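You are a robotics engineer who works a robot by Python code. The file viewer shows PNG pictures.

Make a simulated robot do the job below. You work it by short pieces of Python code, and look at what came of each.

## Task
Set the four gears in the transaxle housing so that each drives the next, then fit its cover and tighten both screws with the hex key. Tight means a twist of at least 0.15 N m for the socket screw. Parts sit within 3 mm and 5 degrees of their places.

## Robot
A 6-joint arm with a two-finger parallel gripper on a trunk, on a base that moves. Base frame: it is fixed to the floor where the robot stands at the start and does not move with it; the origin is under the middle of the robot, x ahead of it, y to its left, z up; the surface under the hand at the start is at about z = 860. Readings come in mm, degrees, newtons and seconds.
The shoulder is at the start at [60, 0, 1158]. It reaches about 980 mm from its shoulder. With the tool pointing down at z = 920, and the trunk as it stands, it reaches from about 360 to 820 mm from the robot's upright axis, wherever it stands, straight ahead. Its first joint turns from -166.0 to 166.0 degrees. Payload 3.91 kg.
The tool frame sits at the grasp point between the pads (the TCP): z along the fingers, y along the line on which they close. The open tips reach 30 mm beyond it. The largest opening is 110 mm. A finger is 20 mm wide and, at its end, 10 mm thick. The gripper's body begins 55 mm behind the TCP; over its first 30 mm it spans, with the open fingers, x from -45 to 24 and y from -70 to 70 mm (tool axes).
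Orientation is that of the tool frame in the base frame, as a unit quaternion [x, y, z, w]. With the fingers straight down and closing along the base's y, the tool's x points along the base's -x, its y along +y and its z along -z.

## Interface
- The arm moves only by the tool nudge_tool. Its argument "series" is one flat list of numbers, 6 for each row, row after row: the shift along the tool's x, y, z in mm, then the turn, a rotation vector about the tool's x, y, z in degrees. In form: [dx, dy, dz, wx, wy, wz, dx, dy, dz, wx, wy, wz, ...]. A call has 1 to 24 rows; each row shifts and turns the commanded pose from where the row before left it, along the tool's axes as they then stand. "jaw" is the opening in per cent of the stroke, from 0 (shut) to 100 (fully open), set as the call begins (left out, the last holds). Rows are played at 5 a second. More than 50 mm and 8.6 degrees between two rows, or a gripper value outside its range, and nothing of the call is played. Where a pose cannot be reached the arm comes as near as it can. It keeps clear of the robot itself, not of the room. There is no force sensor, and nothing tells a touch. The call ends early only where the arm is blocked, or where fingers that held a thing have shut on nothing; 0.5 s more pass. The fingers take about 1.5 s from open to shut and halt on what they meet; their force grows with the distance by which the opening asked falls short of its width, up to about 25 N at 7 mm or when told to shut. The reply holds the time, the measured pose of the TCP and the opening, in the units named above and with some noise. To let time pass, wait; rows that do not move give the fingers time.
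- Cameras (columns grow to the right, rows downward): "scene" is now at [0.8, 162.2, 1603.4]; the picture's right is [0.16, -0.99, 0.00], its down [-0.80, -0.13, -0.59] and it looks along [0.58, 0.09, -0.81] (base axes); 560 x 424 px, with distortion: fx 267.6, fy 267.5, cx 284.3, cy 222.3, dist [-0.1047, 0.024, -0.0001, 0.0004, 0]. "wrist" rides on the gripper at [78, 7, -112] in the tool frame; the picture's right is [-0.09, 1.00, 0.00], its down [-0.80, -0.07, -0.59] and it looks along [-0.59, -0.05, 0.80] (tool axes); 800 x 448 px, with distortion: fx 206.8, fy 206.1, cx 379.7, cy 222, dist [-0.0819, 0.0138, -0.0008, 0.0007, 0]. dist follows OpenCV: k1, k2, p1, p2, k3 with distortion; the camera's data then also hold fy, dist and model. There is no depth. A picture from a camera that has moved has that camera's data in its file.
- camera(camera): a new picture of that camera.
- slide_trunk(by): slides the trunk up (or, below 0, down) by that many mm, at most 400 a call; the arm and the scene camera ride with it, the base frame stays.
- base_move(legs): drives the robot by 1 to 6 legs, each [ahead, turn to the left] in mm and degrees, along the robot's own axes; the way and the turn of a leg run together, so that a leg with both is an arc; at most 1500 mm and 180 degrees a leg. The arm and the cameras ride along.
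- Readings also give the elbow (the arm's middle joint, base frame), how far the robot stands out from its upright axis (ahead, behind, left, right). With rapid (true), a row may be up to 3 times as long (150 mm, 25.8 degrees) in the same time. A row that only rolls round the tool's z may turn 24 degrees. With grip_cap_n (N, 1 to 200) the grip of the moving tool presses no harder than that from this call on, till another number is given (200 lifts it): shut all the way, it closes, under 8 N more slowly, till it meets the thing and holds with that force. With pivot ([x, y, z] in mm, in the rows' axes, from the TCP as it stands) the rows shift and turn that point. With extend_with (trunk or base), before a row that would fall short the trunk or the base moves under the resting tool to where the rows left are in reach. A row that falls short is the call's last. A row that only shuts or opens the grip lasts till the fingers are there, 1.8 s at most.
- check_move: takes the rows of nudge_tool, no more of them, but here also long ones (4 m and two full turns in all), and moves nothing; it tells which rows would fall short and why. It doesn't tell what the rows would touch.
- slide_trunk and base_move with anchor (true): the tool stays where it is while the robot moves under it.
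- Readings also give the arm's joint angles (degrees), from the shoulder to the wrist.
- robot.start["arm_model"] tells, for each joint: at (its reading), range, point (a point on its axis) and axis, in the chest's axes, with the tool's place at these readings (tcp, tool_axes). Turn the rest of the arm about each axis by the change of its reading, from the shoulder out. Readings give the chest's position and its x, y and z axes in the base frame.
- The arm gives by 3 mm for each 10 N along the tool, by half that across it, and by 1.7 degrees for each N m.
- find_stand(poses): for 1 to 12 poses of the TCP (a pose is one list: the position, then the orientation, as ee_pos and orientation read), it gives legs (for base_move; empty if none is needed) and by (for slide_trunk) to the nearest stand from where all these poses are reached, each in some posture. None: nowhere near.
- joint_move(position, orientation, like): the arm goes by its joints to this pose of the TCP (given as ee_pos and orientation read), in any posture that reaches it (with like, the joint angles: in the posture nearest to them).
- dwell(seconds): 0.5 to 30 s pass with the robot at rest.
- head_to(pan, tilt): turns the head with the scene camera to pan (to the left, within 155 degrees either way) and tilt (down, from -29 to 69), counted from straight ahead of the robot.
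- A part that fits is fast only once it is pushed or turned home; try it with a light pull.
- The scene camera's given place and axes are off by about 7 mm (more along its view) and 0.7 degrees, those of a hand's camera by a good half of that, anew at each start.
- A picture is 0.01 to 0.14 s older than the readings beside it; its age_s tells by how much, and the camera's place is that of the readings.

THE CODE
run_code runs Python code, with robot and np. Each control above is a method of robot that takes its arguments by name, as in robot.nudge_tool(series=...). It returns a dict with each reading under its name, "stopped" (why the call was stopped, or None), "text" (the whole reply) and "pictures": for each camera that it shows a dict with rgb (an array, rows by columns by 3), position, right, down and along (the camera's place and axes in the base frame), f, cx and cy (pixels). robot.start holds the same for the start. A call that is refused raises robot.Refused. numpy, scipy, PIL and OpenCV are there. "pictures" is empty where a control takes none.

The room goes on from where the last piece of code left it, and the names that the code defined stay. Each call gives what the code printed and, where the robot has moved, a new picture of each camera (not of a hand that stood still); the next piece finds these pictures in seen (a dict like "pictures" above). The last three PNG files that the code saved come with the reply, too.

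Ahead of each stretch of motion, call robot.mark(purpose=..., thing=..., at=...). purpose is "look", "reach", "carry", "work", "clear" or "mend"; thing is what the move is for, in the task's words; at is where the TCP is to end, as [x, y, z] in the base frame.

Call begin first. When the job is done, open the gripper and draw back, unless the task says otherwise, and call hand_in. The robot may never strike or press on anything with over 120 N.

Request:
begin()

```text
The code runs in /workdir/runs/start0.
clock: 0.0
ee_pos: [402.8, -51.3, 1160.0]
orientation: [0.0, 1.0, 0.0, 0.001]
opening: 110.2
joint angles: [8.3, -1.4, 0.0, 128.6, 0.0, 52.8, -8.3]
elbow: [85.7, -5.0, 1556.1]
trunk travel left (down, up): [-583.0, 27.0]
robot x, y, heading: [-0.2, 3.0, 0.0]
stands out: [452.0, 260.0, 263.0, 263.0]
chest position: [-0.1, -1.2, 1157.4]
chest axes: [[1.0, 0.0, 0.0], [0.0, 1.0, 0.0], [0.0, 0.0, 1.0]]
head pan, tilt: [9.0, 53.8]
at 0 s; pictures: scene, wrist
```

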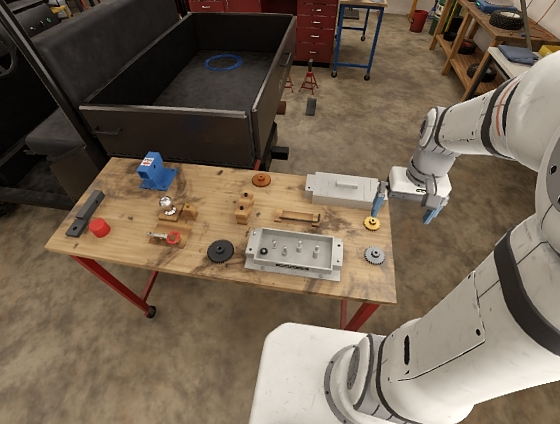

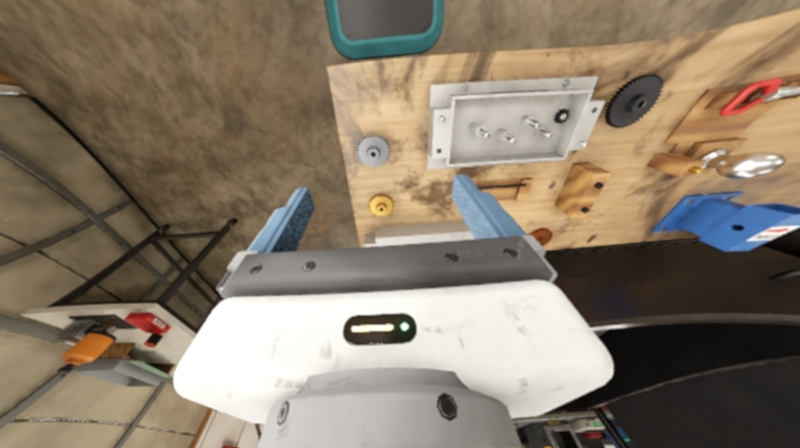

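```python
import cv2, json
from PIL import Image
print(robot.start.keys())
print(robot.start['text'])
print(robot.start['arm_model'])
for k,p in robot.start['pictures'].items():
    print(k,{a:b for a,b in p.items() if a!='rgb'})
S=robot.start['pictures']['scene']; W=robot.start['pictures']['wrist']
def crop(p,x0,y0,x1,y1,s,name):
    im=p['rgb'] if isinstance(p,dict) else p
    im=np.asarray(im).astype(np.uint8)[y0:y1,x0:x1]
    im=cv2.resize(im,None,fx=s,fy=s,interpolation=cv2.INTER_CUBIC)
    Image.fromarray(im).save(name)
crop(S,190,160,410,300,6,'a.png')
crop(W,340,50,680,260,4,'b.png')
print([m for m in dir(robot) if not m.startswith('_')])
```

```text
dict_keys(['stopped', 'text', 'clock', 'ee_pos', 'orientation', 'opening', 'joint angles', 'elbow', 'trunk travel left (down, up)', 'robot x, y, heading', 'stands out', 'chest position', 'chest axes', 'head pan, tilt', 'pictures', 'arm_model'])
clock: 0.0
ee_pos: [402.8, -51.3, 1160.0]
orientation: [0.0, 1.0, 0.0, 0.001]
opening: 110.2
joint angles: [8.3, -1.4, 0.0, 128.6, 0.0, 52.8, -8.3]
elbow: [85.7, -5.0, 1556.1]
trunk travel left (down, up): [-583.0, 27.0]
robot x, y, heading: [-0.2, 3.0, 0.0]
stands out: [452.0, 260.0, 263.0, 263.0]
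chest position: [-0.1, -1.2, 1157.4]
chest axes: [[1.0, 0.0, 0.0], [0.0, 1.0, 0.0], [0.0, 0.0, 1.0]]
head pan, tilt: [9.0, 53.8]
{'at': [8.34, -1.36, 0.0, 128.57, 0.0, 52.8, -8.34], 'range': [[-164.0, 164.0], [-84.0, 118.0], [0.0, 0.0], [2.0, 147.0], [-164.0, 164.0], [-115.0, 115.0], [-172.0, 172.0]], 'point': [[60.0, 0.0, -159.8], [59.9, 0.0, 0.2], [57.1, 0.4, 120.1], [87.9, -4.1, 400.9], [203.8, -21.1, 359.5], [402.1, -50.2, 207.3], [402.1, -50.2, 137.3]], 'axis': [[0.0, 0.0, -1.0], [0.145, 0.9894, 0.0], [0.0, 0.0, 0.0], [0.145, 0.9894, 0.0], [0.7881, -0.1155, -0.6047], [0.145, 0.9894, 0.0], [0.0, 0.0, -1.0]], 'slides': [False, False, False, False, False, False, False], 'tcp': [402.1, -50.2, 2.3], 'tool_axes': [[-1.0, 0.0, 0.0], [0.0, 1.0, 0.0], [0.0, 0.0, -1.0]]}
scene {'position': array([8.0000e-01, 1.6220e+02, 1.6034e+03]), 'right': array([ 0.1566, -0.9877,  0.    ]), 'down': array([-0.7974, -0.1264, -0.5901]), 'along': array([ 0.5828,  0.0924, -0.8073]), 'f': 267.6, 'cx': 284.3, 'cy': 222.3, 'fy': 267.5, 'dist': array([-1.047e-01,  2.400e-02, -1.000e-04,  4.000e-04,  0.000e+00]), 'model': 'radial', 'age_s': 0.025}
wrist {'position': array([ 325.1,  -43. , 1272.2]), 'right': array([0.0896, 0.996 , 0.0017]), 'down': array([ 0.801 , -0.073 ,  0.5943]), 'along': array([ 0.592 , -0.0519, -0.8043]), 'f': 206.8, 'cx': 379.7, 'cy': 222.0, 'fy': 206.1, 'dist': array([-0.0819,  0.0138, -0.0008,  0.0007,  0.    ]), 'model': 'radial', 'age_s': 0.026}
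['Refused', 'start']
at 0 s; pictures: a.png, b.png
```

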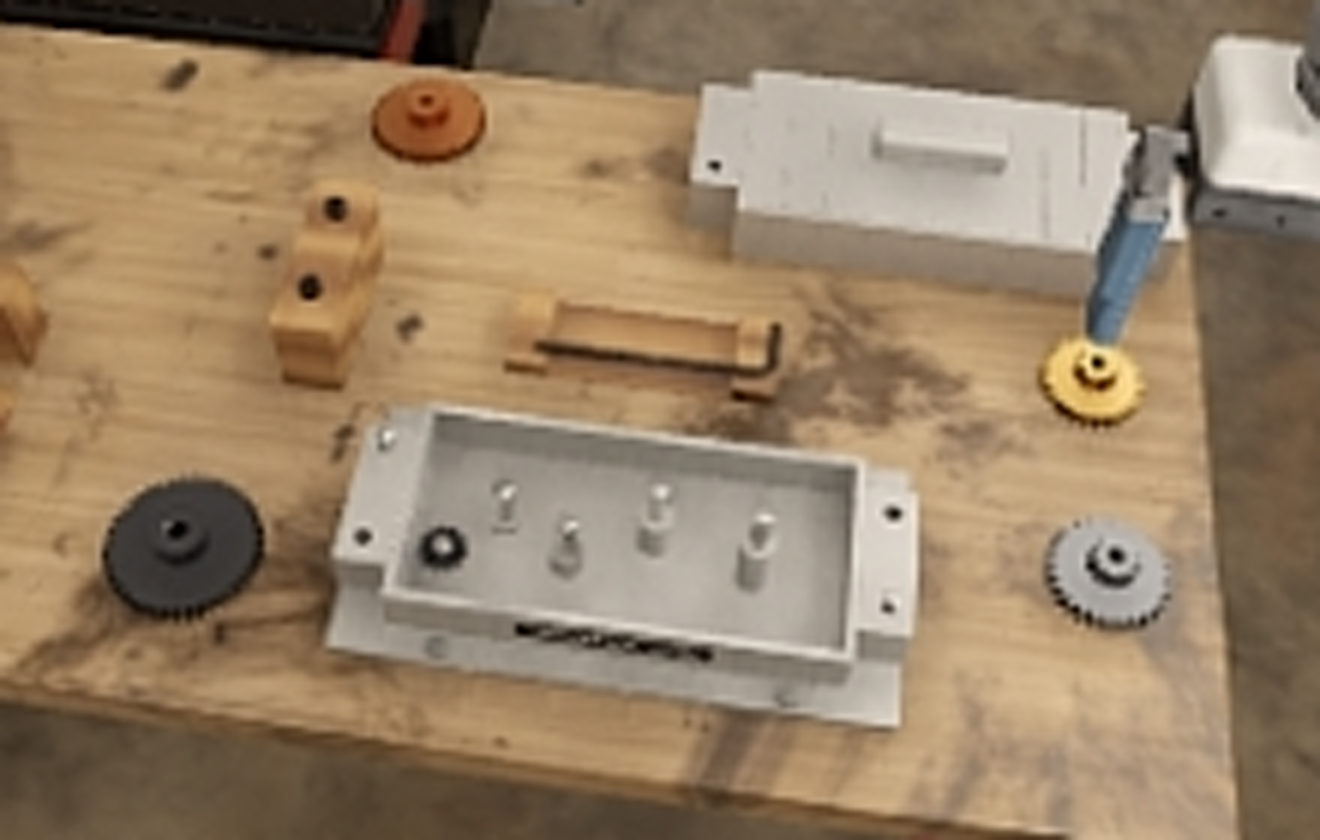

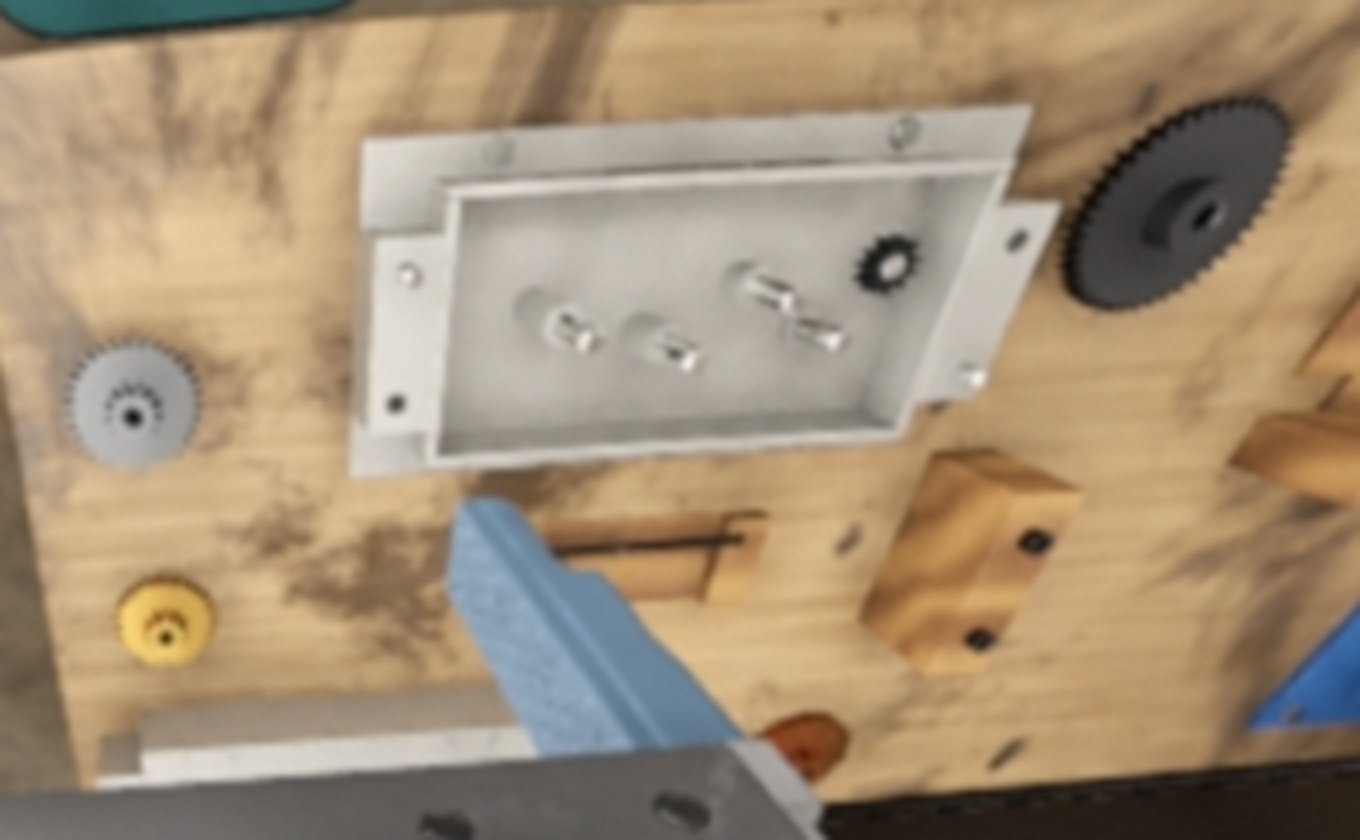

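```python
from scipy.spatial.transform import Rotation as Rot
from scipy.optimize import least_squares
def Kof(p): return np.array([[p['f'],0,p['cx']],[0,p.get('fy',p['f']),p['cy']],[0,0,1.]])
def Rof(p):
    R=np.array([p['right'],p['down'],p['along']],float); u,s,vt=np.linalg.svd(R); return u@vt
def ray(p,uv):
    n=cv2.undistortPointsIter(np.array([[uv]],float),Kof(p),np.array(p['dist'],float),None,None,(3,100,1e-9))[0,0]
    d=Rof(p).T@np.array([n[0],n[1],1.]); return np.array(p['position'],float),d/np.linalg.norm(d)
def onz(p,uv,z):
    o,d=ray(p,uv); return o+d*(z-o[2])/d[2]
def proj(p,P):
    P=np.atleast_2d(np.array(P,float)); c=(P-p['position'])@Rof(p).T
    x=c[:,0]/c[:,2]; y=c[:,1]/c[:,2]; k1,k2,p1,p2,k3=p['dist']; r2=x*x+y*y; g=1+k1*r2+k2*r2*r2+k3*r2**3
    xd=x*g+2*p1*x*y+p2*(r2+2*x*x); yd=y*g+p1*(r2+2*y*y)+2*p2*x*y
    return np.c_[xd*p['f']+p['cx'],yd*p.get('fy',p['f'])+p['cy']]
def tri(obs):
    A=np.zeros((3,3));b=np.zeros(3);rs=[ray(p,uv) for p,uv in obs]
    for o,d in rs:
        M=np.eye(3)-np.outer(d,d);A+=M;b+=M@o
    X=np.linalg.solve(A,b)
    return X,[np.linalg.norm(np.cross(X-o,d)) for o,d in rs]
def shot(cam,n=6):
    ps=[robot.camera(camera=cam) for i in range(n)]
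    q=[r['pictures'][cam] for r in ps]
    p=dict(q[0]); p['rgb']=np.mean([a['rgb'] for a in q],0)
    for k in ['position','right','down','along']: p[k]=np.mean([a[k] for a in q],0)
    p['all']=q; p['replies']=ps
    return p
S0=shot('scene',8); W0=shot('wrist',8)
print(S0['replies'][0]['text']); print([a['position'] for a in W0['all']],[a['position'] for a in S0['all']])
np.set_printoptions(precision=1,suppress=True,linewidth=150)
def s(x,y): return (190+(x+.5)/6-.5,160+(y+.5)/6-.5)
def w(x,y): return (340+(x+.5)/4-.5,50+(y+.5)/4-.5)
pts={'grey':((1115,556),(133,417)),'yellow':((1097,362),(165,637)),'black':((177,529),(1207,216)),'holeR':((893,513),(396,403)),'holeL':((362,537),(1017,240)),
'scr1':((310,287),(1036,541)),'scr2':((336,208),(980,638)),'pinion':((443,545),(893,266)),'cornFL':((431,407),(905,434)),'cornFR':((864,459),(428,463)),'cornNR':((850,660),(449,187)),'cornNL':((384,596),(1010,162)),
'p1':((505,490),(836,340)),'p2':((570,525),(787,300)),'p3':((660,492),(691,361)),'p4':((765,520),(590,341))}
for k,(a,b) in pts.items():
    print(k,*tri([(S0,s(*a)),(W0,w(*b))]))
crop(S0,235,215,355,290,11,'a.png')
crop(W0,410,60,680,190,5,'b.png')
```

```text
taken
[array([ 325.1,  -43. , 1272.2]), array([ 325.1,  -43. , 1272.2]), array([ 325.1,  -43. , 1272.2]), array([ 325.1,  -43. , 1272.2]), array([ 325.1,  -43. , 1272.2]), array([ 325.1,  -43. , 1272.2]), array([ 325.1,  -43. , 1272.2]), array([ 325.1,  -43. , 1272.2])] [array([8.0000e-01, 1.6220e+02, 1.6034e+03]), array([8.0000e-01, 1.6220e+02, 1.6034e+03]), array([8.0000e-01, 1.6220e+02, 1.6034e+03]), array([8.0000e-01, 1.6220e+02, 1.6034e+03]), array([8.0000e-01, 1.6220e+02, 1.6034e+03]), array([8.0000e-01, 1.6220e+02, 1.6034e+03]), array([8.0000e-01, 1.6220e+02, 1.6034e+03]), array([8.0000e-01, 1.6220e+02, 1.6034e+03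])]
grey [459.9 -63.9 863. ] [np.float64(5.059464363414482), np.float64(5.059464363414368)]
yellow [605.5 -62.4 842.6] [np.float64(3.9854134042643508), np.float64(3.985413404264474)]
black [394.1 433.8 874.4] [np.float64(1.4920582300965326), np.float64(1.4920582300965206)]
holeR [457.3  60.2 881.5] [np.float64(3.39074727571416), np.float64(3.3907472757142902)]
holeL [396.7 331.9 889.4] [np.float64(1.6252159926920111), np.float64(1.6252159926919394)]
scr1 [536.5 392.6 913.2] [np.float64(0.7089771460480612), np.float64(0.7089771460479406)]
scr2 [597.3 393.1 912.1] [np.float64(0.6604266180406966), np.float64(0.6604266180405286)]
pinion [409.1 293.1 870.7] [np.float64(1.733946345227458), np.float64(1.733946345227477)]
cornFL [483.1 314.1 890.3] [np.float64(0.35243595423453733), np.float64(0.3524359542344685)]
cornFR [488.3  77.6 882.6] [np.float64(3.2015103083274354), np.float64(3.2015103083273875)]
cornNR [366.7  77.1 884.3] [np.float64(4.276438101464856), np.float64(4.276438101464901)]
cornNL [365.5 313.3 889.3] [np.float64(1.2419436974685394), np.float64(1.2419436974684064)]
p1 [437.8 264.6 886.3] [np.float64(2.0177835187384723), np.float64(2.017783518738509)]
p2 [415.9 226.6 897.2] [np.float64(1.839493508085035), np.float64(1.8394935080851404)]
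p3 [437.6 183.5 905.9] [np.float64(1.5384602945260848), np.float64(1.5384602945259598)]
p4 [422.6 129.7 917.7] [np.float64(1.0305108797388662), np.float64(1.0305108797390419)]
at 0 s; pictures: a.png, b.png
```

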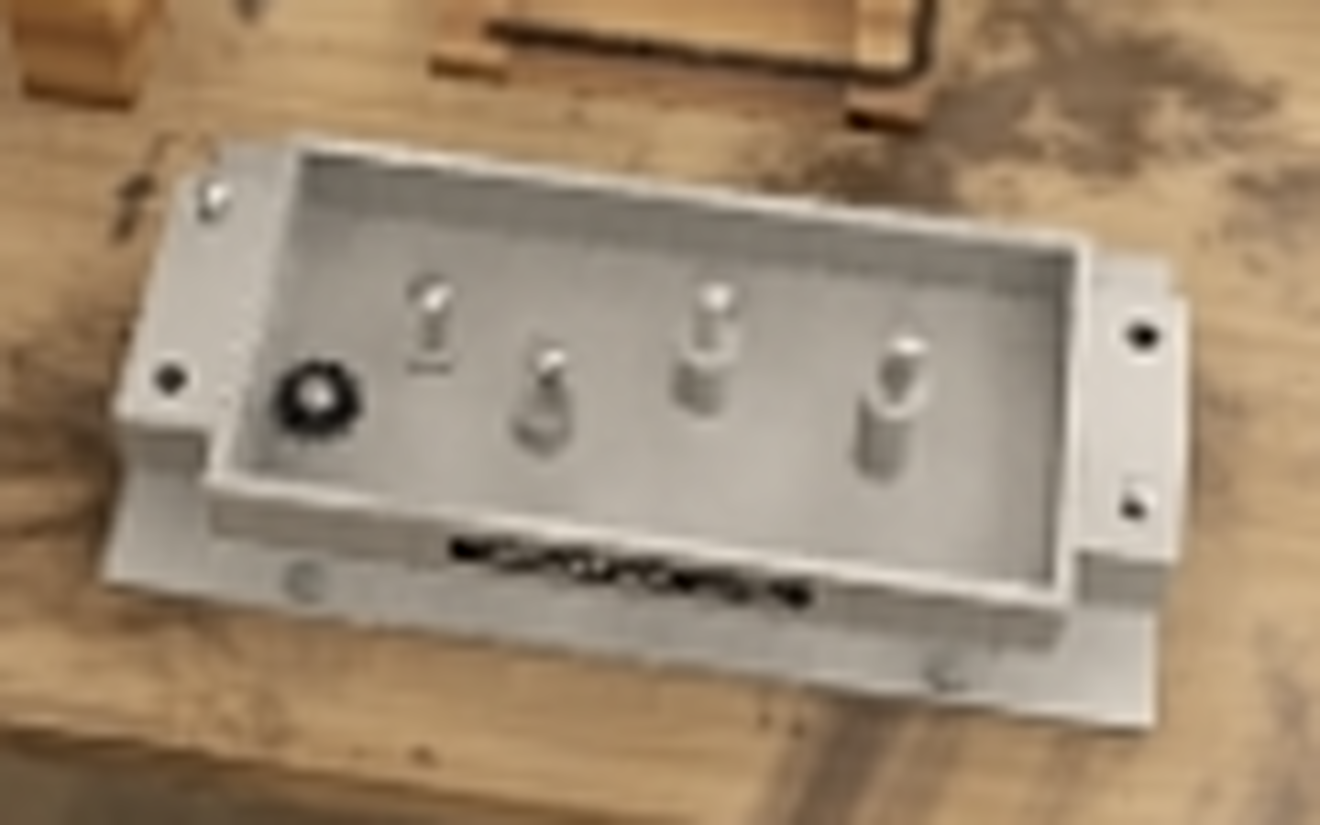

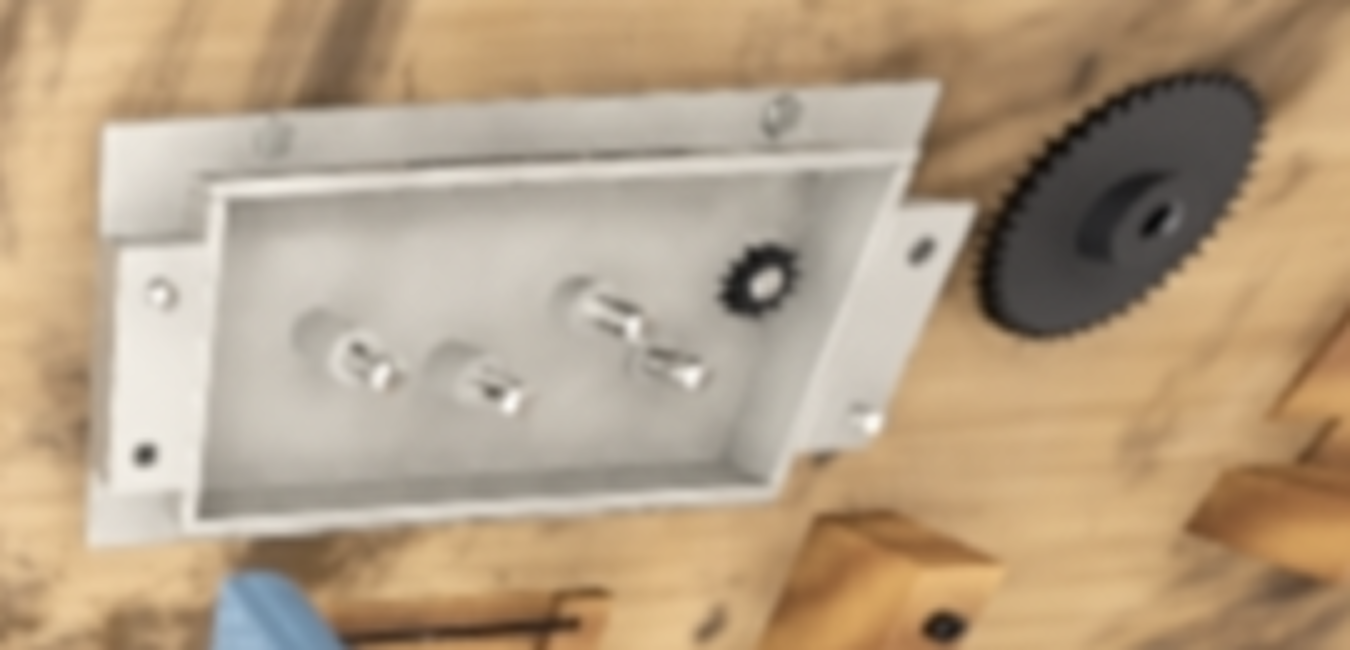

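```python
def ortho(p,xc,yc,z,hx,hy,sc):
    # top view: image up = +x, image left = +y
    H=int(2*hx*sc);Wd=int(2*hy*sc)
    xs=xc+hx-(np.arange(H)+.5)/sc; ys=yc+hy-(np.arange(Wd)+.5)/sc
    X,Y=np.meshgrid(xs,ys,indexing='ij')
    uv=proj(p,np.c_[X.ravel(),Y.ravel(),np.full(X.size,z)]).reshape(H,Wd,2).astype(np.float32)
    return np.clip(cv2.remap(np.asarray(p['rgb'],np.float32),uv[...,0],uv[...,1],cv2.INTER_CUBIC),0,255).astype(np.uint8)
def save(im,n): Image.fromarray(np.clip(im,0,255).astype(np.uint8)).save(n)
gs={'grey':s(1109,570),'yellow':s(1092,378),'orange':s(429,118),'black':s(184,545)}
r1=[];r2=[]
for k,uv in gs.items():
    c=onz(S0,uv,860);print(k,c)
    r1.append(ortho(S0,c[0],c[1],860,55,55,3.5)); r2.append(ortho(W0,c[0],c[1],860,55,55,3.5))
save(np.vstack([np.hstack(r1),np.hstack(r2)]),'a.png')
save(ortho(S0,540,180,860,250,330,2),'b.png')
```

```text
grey [456.1 -57.6 860. ]
yellow [583.7 -52.5 860. ]
orange [729.5 369.8 860. ]
black [394.5 433.3 860. ]
at 0 s; pictures: a.png, b.png
```

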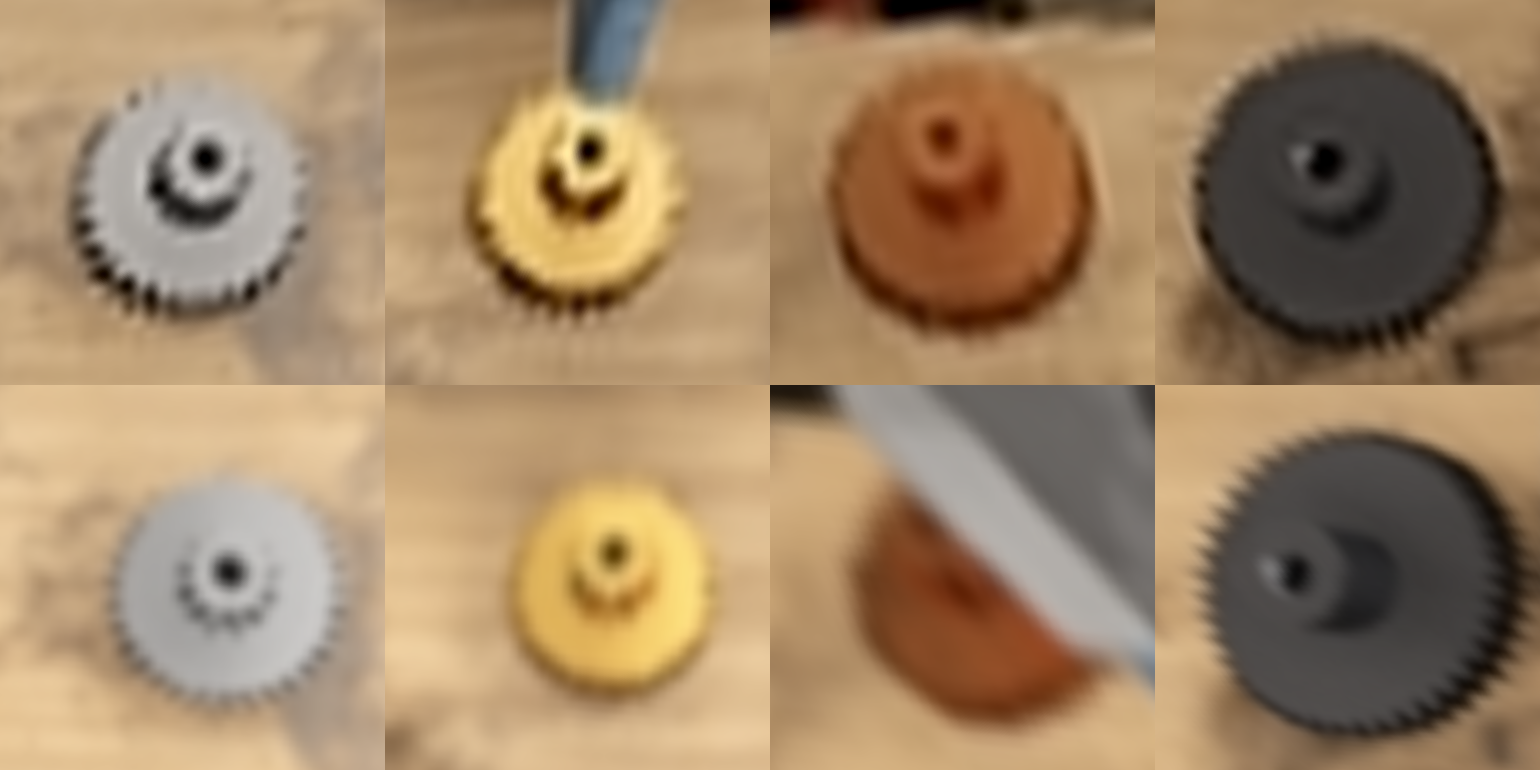

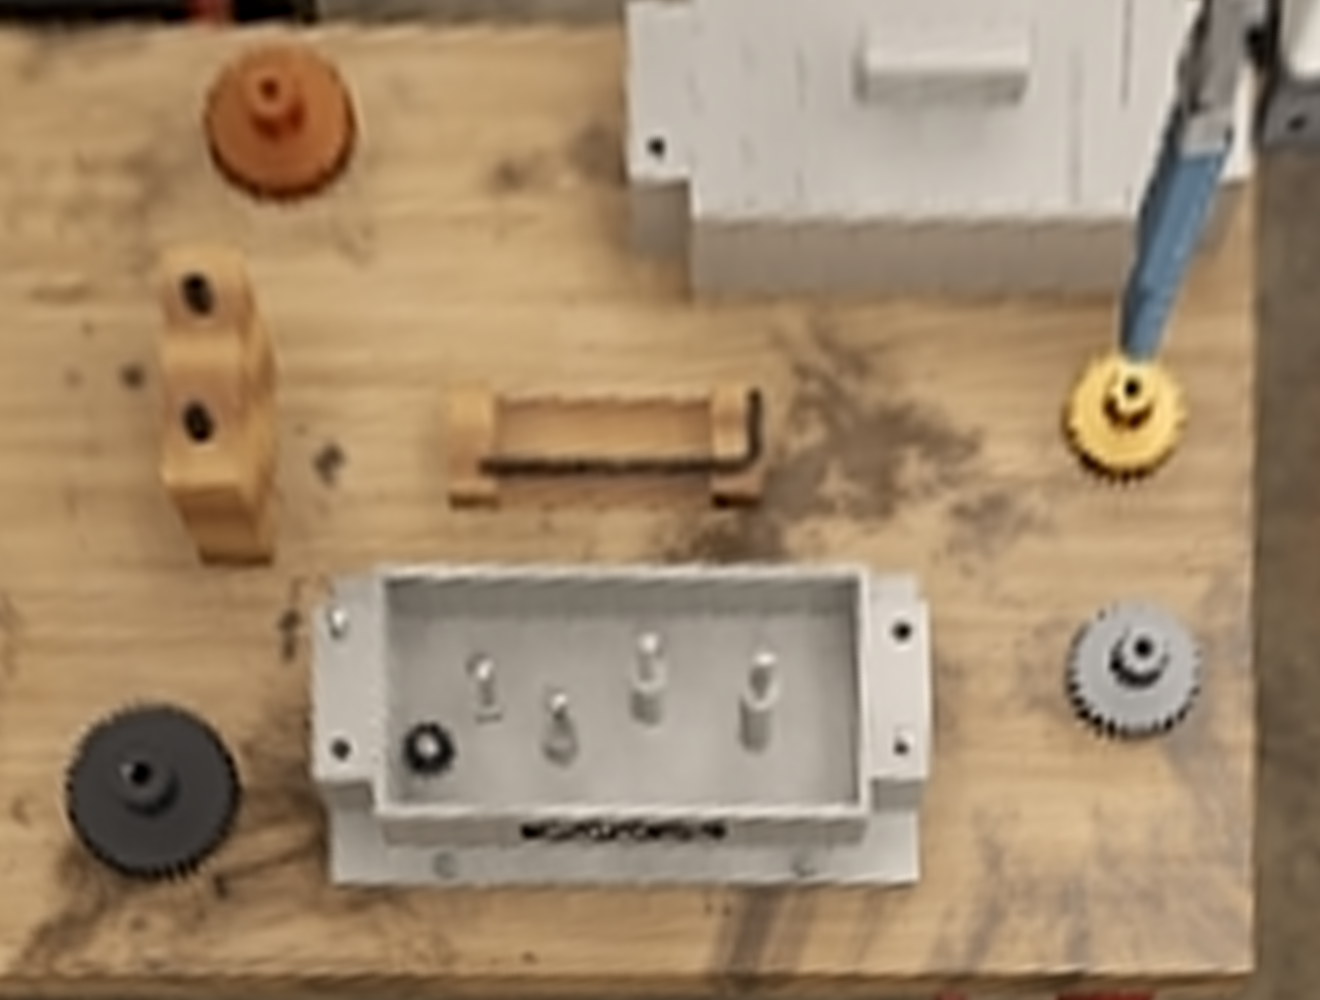

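```python
R0=np.diag([-1.,1,-1])
def Rz(a): return Rot.from_euler('z',a,degrees=True).as_matrix()
def Rx(a): return Rot.from_euler('x',a,degrees=True).as_matrix()
def Ry(a): return Rot.from_euler('y',a,degrees=True).as_matrix()
class St: pass
st=St(); st.p=np.array(robot.start['ee_pos'],float); st.R=Rot.from_quat(robot.start['orientation']).as_matrix(); st.log=[]
def rows_from(poses,p=None,R=None):
    p=st.p.copy() if p is None else p; R=st.R.copy() if R is None else R; out=[]
    for q,Q in poses:
        out+= list(R.T@(np.array(q)-p))+list(Rot.from_matrix(R.T@Q).as_rotvec(degrees=True)); p=np.array(q,float);R=Q
    return [float(x) for x in out]
def path(wps,v=42,wv=7.5,ease=True,blend=25):
    # wps: list of (pos,R); returns poses a row apart, corners rounded, eased at both ends
    P=[st.p]+[np.array(w[0],float) for w in wps]; Rs=[st.R]+[w[1] for w in wps]
    ps=[P[0]];qs=[Rot.from_matrix(Rs[0]).as_quat()]
    for i in range(len(P)-1):
        rv=Rot.from_matrix(Rs[i].T@Rs[i+1]).as_rotvec()
        L=max(np.linalg.norm(P[i+1]-P[i]),np.degrees(np.linalg.norm(rv))*v/wv); n=max(1,int(np.ceil(L*2)))
        for k in range(1,n+1):
            ps.append(P[i]+(P[i+1]-P[i])*k/n); q=Rot.from_matrix(Rs[i]@Rot.from_rotvec(rv*k/n).as_matrix()).as_quat()
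            qs.append(q if q@qs[-1]>0 else -q)
    X=np.c_[np.array(ps),np.array(qs)]; b=min(int(blend*2),len(X)-1)
    if len(wps)>1 and b>0:
        E=np.vstack([2*X[0]-X[b:0:-1],X,2*X[-1]-X[-2:-b-2:-1]])
        X=np.array([np.convolve(E[:,j],np.ones(2*b+1)/(2*b+1),'valid') for j in range(7)]).T
    Q=Rot.from_quat(X[:,3:]); d=np.maximum(np.linalg.norm(np.diff(X[:,:3],axis=0),axis=1)/v,np.degrees((Q[:-1].inv()*Q[1:]).magnitude())/wv)
    c=np.r_[0,np.cumsum(d)]; T=c[-1]; n=1
    while True:
        wgt=np.ones(n)
        if ease and n>=3: wgt[0]=.5; wgt[-1]=.4
        if ease and n>=5: wgt[-2]=.75
        if wgt.sum()>=T-1e-9: break
        n+=1
    t=np.cumsum(wgt)/wgt.sum()*T
    Y=np.array([np.interp(t,c,X[:,j]) for j in range(7)]).T; Y[-1]=X[-1]
    return [(y[:3],Rot.from_quat(y[3:]).as_matrix()) for y in Y]
def play(poses,jaw=None,quiet=False,**kw):
    for i in range(0,len(poses),24):
        ch=poses[i:i+24]; a=dict(series=rows_from(ch),**kw)
        if jaw is not None and i==0: a['jaw']=float(jaw)/1.1
        r=robot.nudge_tool(**a); st.p=np.array(ch[-1][0],float); st.R=ch[-1][1]; st.r=r
        st.m=np.array(r['ee_pos'],float); st.M=Rot.from_quat(r['orientation']).as_matrix()
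        st.log.append((st.p.copy(),st.R.copy(),st.m.copy(),st.M.copy()))
        if not quiet or r['stopped']: print('t',r['clock'],'cmd',st.p,'err',st.m-st.p,'rot err',Rot.from_matrix(st.M@st.R.T).as_rotvec(degrees=True),'open',r['opening'],'j',r['joint angles'],'stopped',r['stopped'])
        if r['stopped']: print(r['text']); break
    return r
def go(wps,jaw=None,v=42,wv=7.5,blend=25,ease=True,**kw): return play(path(wps,v,wv,ease,blend),jaw,**kw)
def grip(mm,**kw): return play([(st.p,st.R)],mm,**kw)
views=[]
def look(name,n=6):
    p=shot('wrist',n); p['name']=name; p['cmd']=(st.p.copy(),st.R.copy()); p['meas']=(st.m.copy(),st.M.copy()); p['open']=st.r['opening']; del p['all'],p['replies']; views.append(p); return p
W0['name']='start';W0['cmd']=(st.p.copy(),st.R.copy());W0['meas']=W0['cmd'];W0['open']=110.2;views.append(W0)
print(robot.check_move(series=rows_from([((585,-57,900),R0),((438,265,910),R0),((730,370,960),Rz(20)@R0),((730,370,900),Rz(20)@R0),((395,433,900),R0),((700,85,950),Rz(90)@R0)]))['text'])
robot.mark(purpose='reach',thing='yellow gear',at=[585,-57,900])
r=go([((560,-57,1030),R0)],jaw=60)
print(r['text']); print(r['pictures'].keys())
W1=look('y1'); print(W1['position'],Rof(W1))
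save(cv2.resize(W1['rgb'],None,fx=2,fy=2,interpolation=cv2.INTER_CUBIC),'a.png')
```

```text
every row is in reach
t 1.9 cmd [ 560.  -57. 1030.] err [-1.5  2.5  0.2] rot err [0. 0. 0.] open 60.6 j [6.4, 29.5, 0.0, 109.0, 0.0, 41.5, -6.4] stopped None
clock: 1.9
ee_pos: [558.5, -54.5, 1030.2]
orientation: [0.0, 1.0, 0.0, 0.0]
opening: 60.6
joint angles: [6.4, 29.5, 0.0, 109.0, 0.0, 41.5, -6.4]
elbow: [289.7, -24.7, 1487.3]
joints allow a turn about the tool's z of: [180.0, -160.0]
trunk travel left (down, up): [-583.0, 27.0]
robot x, y, heading: [-0.2, 3.0, 0.0]
stands out: [611.0, 260.0, 263.0, 263.0]
chest position: [-0.3, -1.2, 1157.4]
chest axes: [[1.0, 0.0, 0.0001], [0.0, 1.0, 0.0], [-0.0001, 0.0, 1.0]]
head pan, tilt: [9.0, 53.8]
dict_keys([])
[ 482.1  -48.4 1142.1] [[ 0.1  1.  -0. ]
 [ 0.8 -0.1  0.6]
 [ 0.6 -0.1 -0.8]]
at 2 s; pictures: scene, wrist, a.png
```

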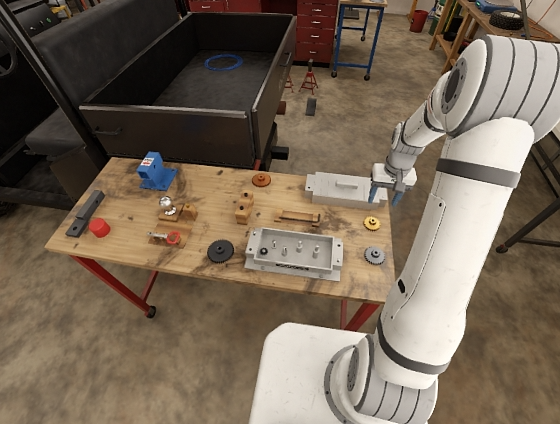

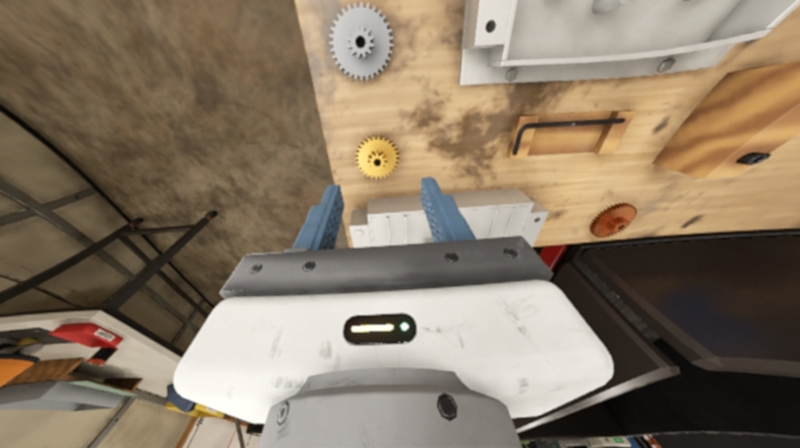

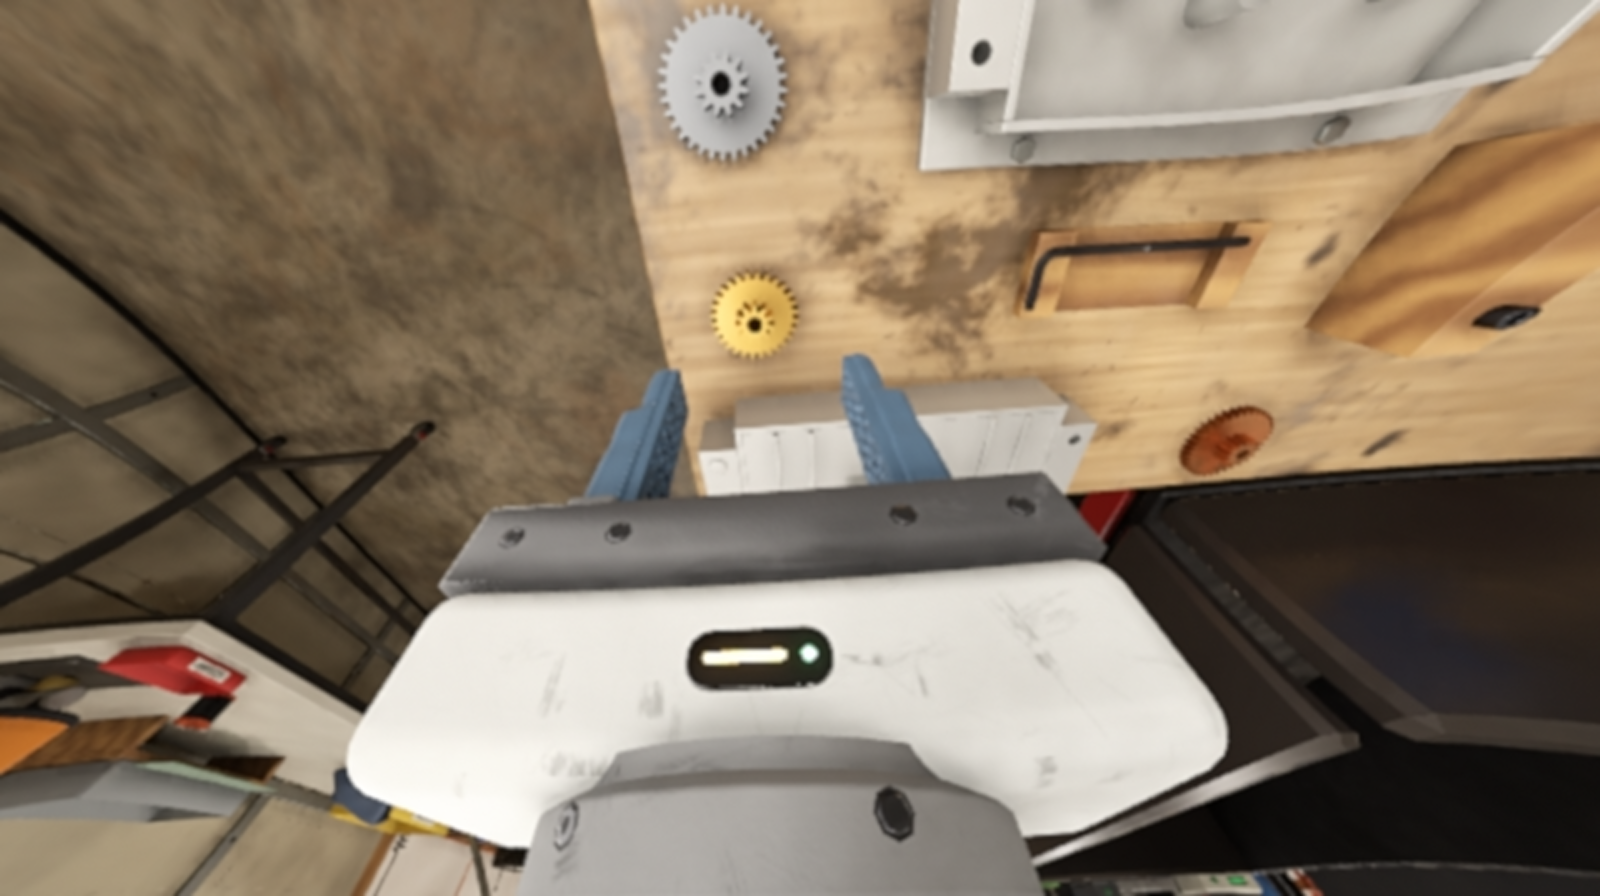

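```python
np.set_printoptions(precision=2,suppress=True,linewidth=150)
print(W1['right'].tolist(),W1['down'].tolist(),W1['along'].tolist())
a=cv2.resize(W1['rgb'][125:195,342:412],None,fx=9,fy=9,interpolation=cv2.INTER_CUBIC)
b=cv2.resize(W1['rgb'][185:255,580:650],None,fx=9,fy=9,interpolation=cv2.INTER_CUBIC)
save(np.hstack([a,b]),'a.png')
crop(W1,495,50,800,190,5,'b.png')
# table height from photo-consistency
def gray(im): return cv2.cvtColor(im,cv2.COLOR_RGB2GRAY).astype(np.float32)
def shift(a,b):
    a=gray(a);b=gray(b); a=a-cv2.GaussianBlur(a,(0,0),25); b=b-cv2.GaussianBlur(b,(0,0),25)
    m=24; res=cv2.matchTemplate(b,a[m:-m,m:-m],cv2.TM_CCOEFF_NORMED); _,mx,_,l=cv2.minMaxLoc(res); return l[1]-m,l[0]-m,round(mx,2)
for z in [840,845,850,855,860,865]:
    print(z,shift(ortho(W0,555,30,z,45,45,3),ortho(W1,555,30,z,45,45,3)),shift(ortho(W0,556,345,z,22,22,3),ortho(W1,556,345,z,22,22,3)))
save(np.hstack([ortho(W1,458,-65,860,45,45,7),ortho(W1,585,-62,860,45,45,7)]),'c.png')
```

```text
[0.0882, 0.9961000000000001, -0.0008999999999999999] [0.8013, -0.0704, 0.5941] [0.5917, -0.0531, -0.8044000000000001]
840 (16, -8, 0.97) (16, -22, 0.97)
845 (12, -7, 0.97) (11, -16, 0.99)
850 (7, -5, 0.97) (7, -9, 0.99)
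855 (2, -4, 0.97) (3, -3, 0.99)
860 (-2, -2, 0.97) (-1, 4, 0.99)
865 (-7, -1, 0.97) (-5, 13, 0.95)
at 2 s; pictures: a.png, b.png, c.png
```

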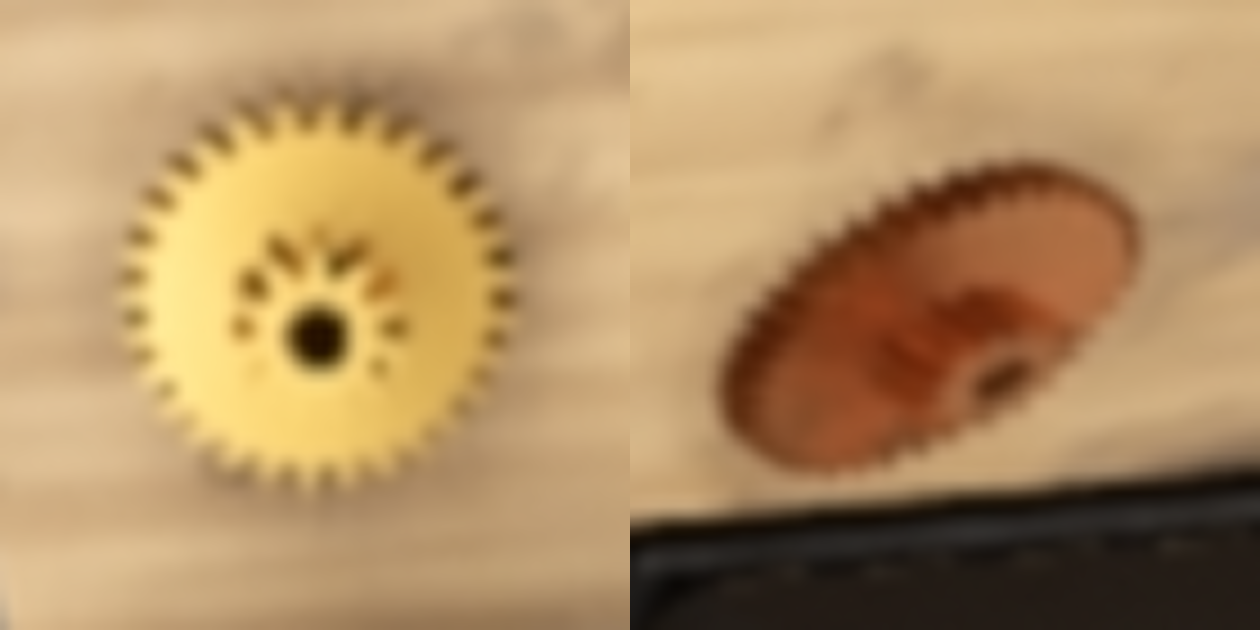

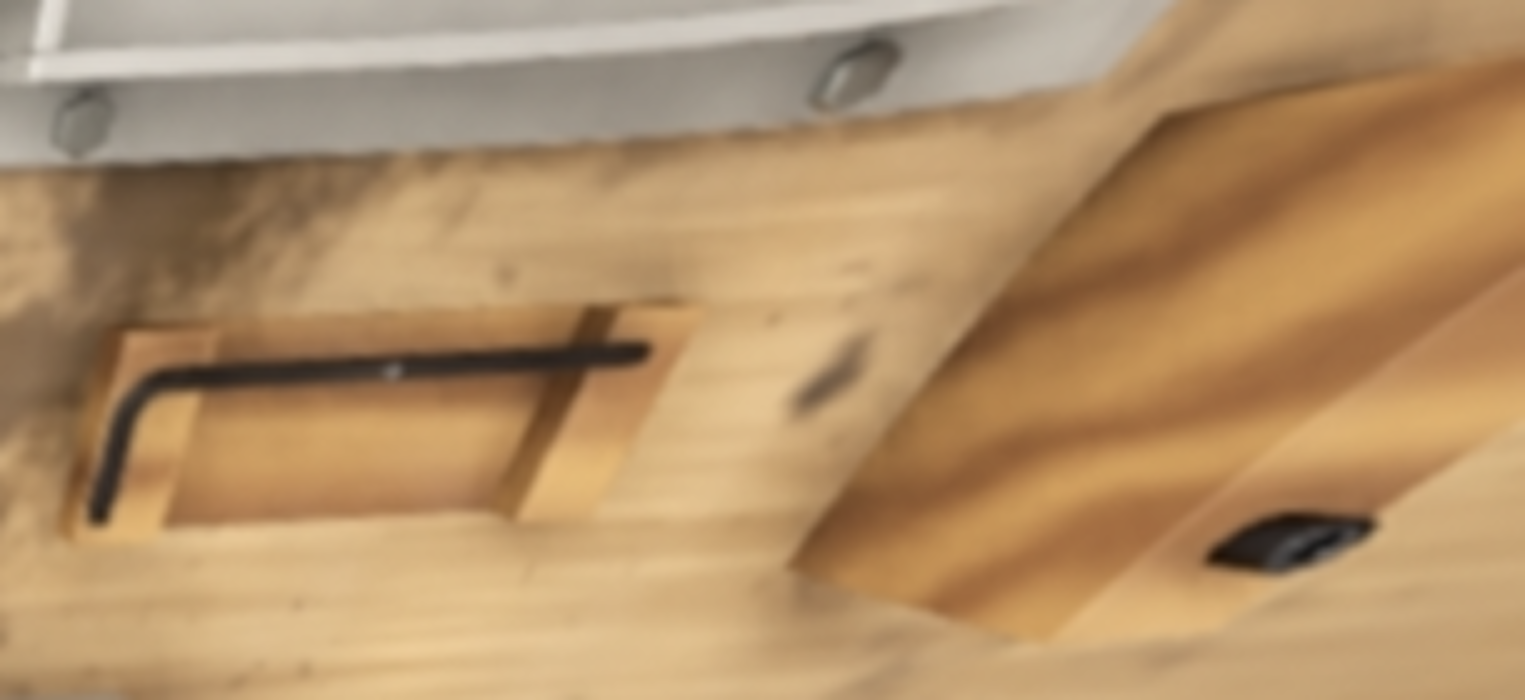

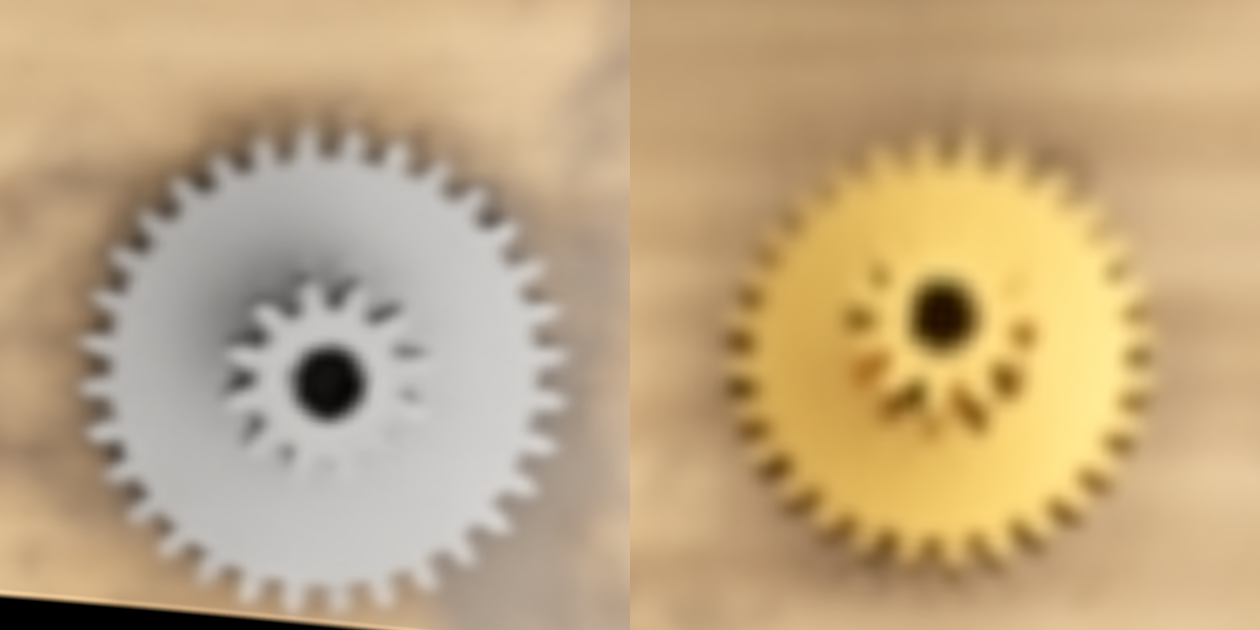

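```python
robot.mark(purpose='reach',thing='yellow gear',at=[578,-61,903])
r=go([((578,-61,945),R0)],jaw=44)
W2=look('y2'); print(W2['position'],W2['right'].tolist(),W2['along'].tolist())
crop(W2,320,120,440,240,9,'a.png')
save(ortho(W2,580,-61,865,45,45,10),'b.png')
```

```text
t 3.2 cmd [578. -61. 945.] err [ 0.2  1.8 -0.3] rot err [ 0.   -0.11  0.  ] open 44.4 j [6.5, 40.2, 0.0, 106.6, -0.1, 33.2, -6.5] stopped None
[ 499.78  -51.53 1055.83] [0.08741666666666668, 0.9962, 0.00031666666666666665] [0.5915666666666667, -0.05168333333333334, -0.8046166666666665]
at 4 s; pictures: scene, wrist, a.png, b.png
```

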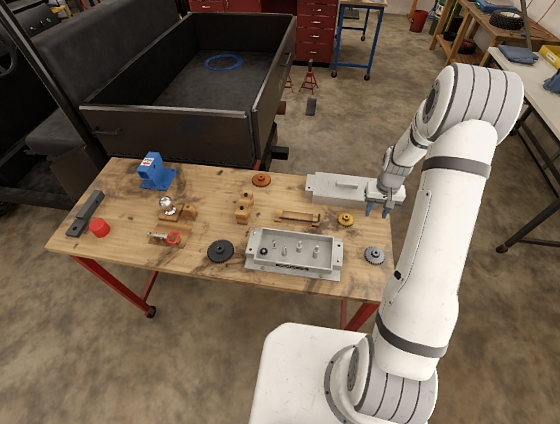

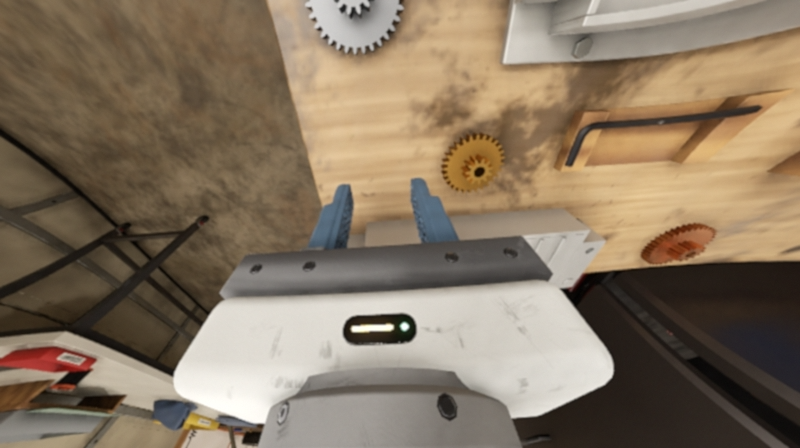

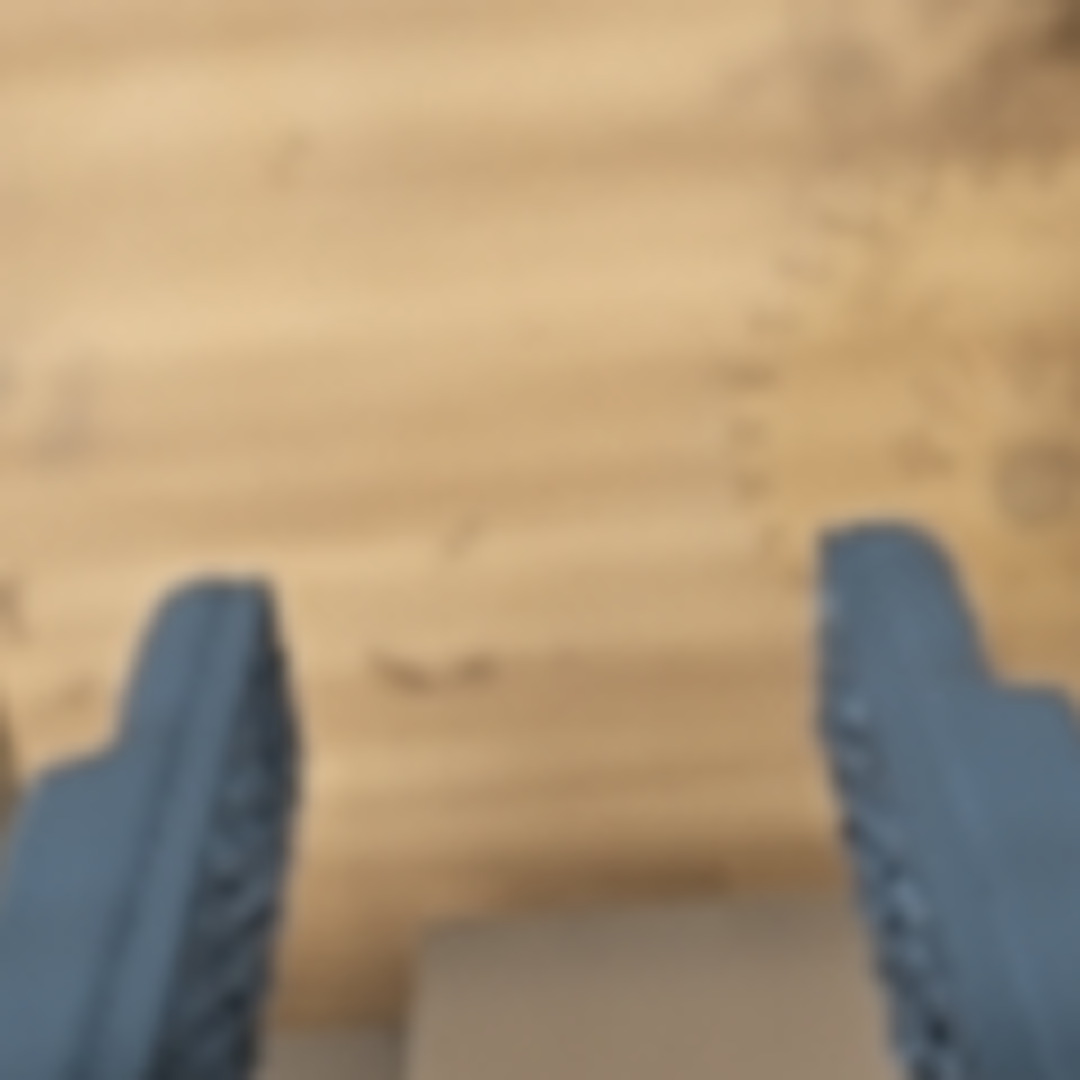

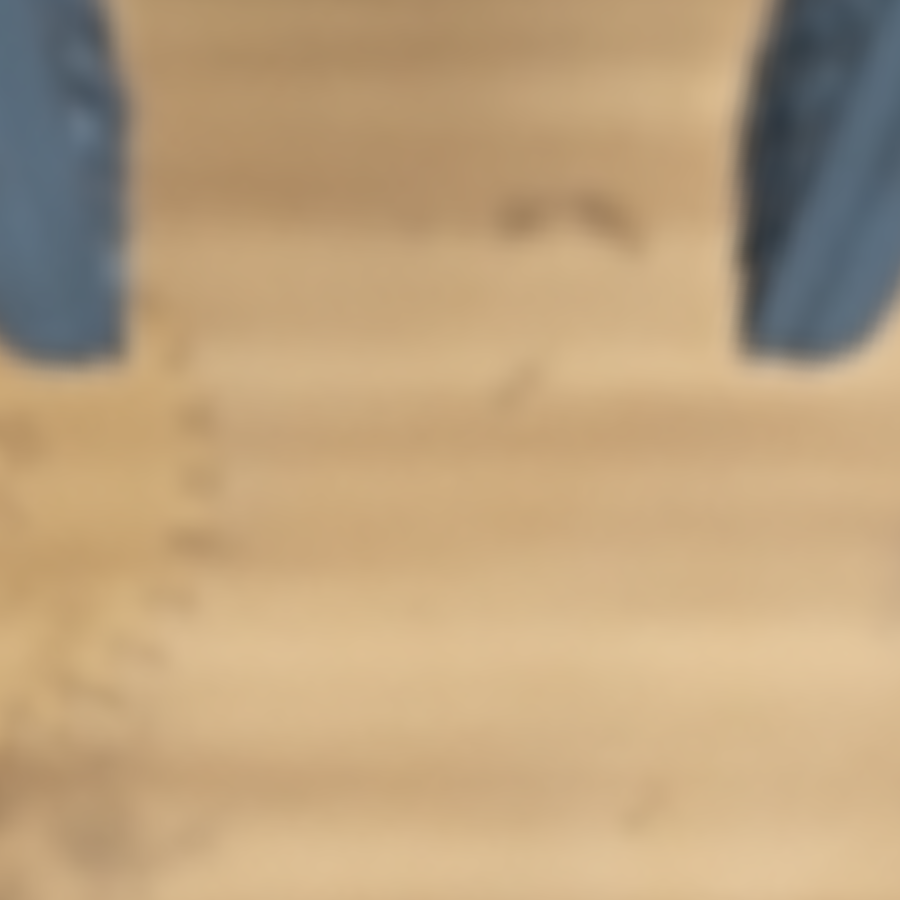

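```python
views.pop()
import time
A=shot('wrist',8)
for a in A['all']: print(a['position'],a['right'].tolist(),a['along'].tolist(),a['age_s'],np.abs(a['rgb'][120:200,430:520].astype(float)-A['rgb'][120:200,430:520]).mean())
W2=look('y2')
crop(W2,425,115,525,215,9,'a.png')
c=onz(W2,(473,162),865);print(c)
save(ortho(W2,c[0],c[1],865,45,45,10),'b.png')
S1=shot('scene',6)
crop(S1,190,160,410,300,6,'c.png')
```

```text
[ 499.8  -51.5 1055.8] [0.0874, 0.9962, 0.0003] [0.5916, -0.0517, -0.8046] 0.033 2.6716261574074074
[ 499.8  -51.5 1055.8] [0.0874, 0.9962, 0.0003] [0.5916, -0.0517, -0.8046] 0.033 1.022841435185185
[ 499.8  -51.5 1055.8] [0.0874, 0.9962, 0.0003] [0.5916, -0.0517, -0.8046] 0.033 8.817378472222222
[ 499.8  -51.5 1055.8] [0.0874, 0.9962, 0.0003] [0.5916, -0.0517, -0.8046] 0.033 3.617170138888889
[ 499.8  -51.5 1055.8] [0.0874, 0.9962, 0.0003] [0.5916, -0.0517, -0.8046] 0.033 3.2547858796296296
[ 499.8  -51.5 1055.8] [0.0874, 0.9962, 0.0003] [0.5916, -0.0517, -0.8046] 0.033 0.7119965277777778
[ 499.8  -51.5 1055.8] [0.0874, 0.9962, 0.0003] [0.5916, -0.0517, -0.8046] 0.033 3.054357638888889
[ 499.8  -51.5 1055.8] [0.0874, 0.9962, 0.0003] [0.5916, -0.0517, -0.8046] 0.033 2.1065567129629628
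[576.31  31.88 865.  ]
at 4 s; pictures: a.png, b.png, c.png
```

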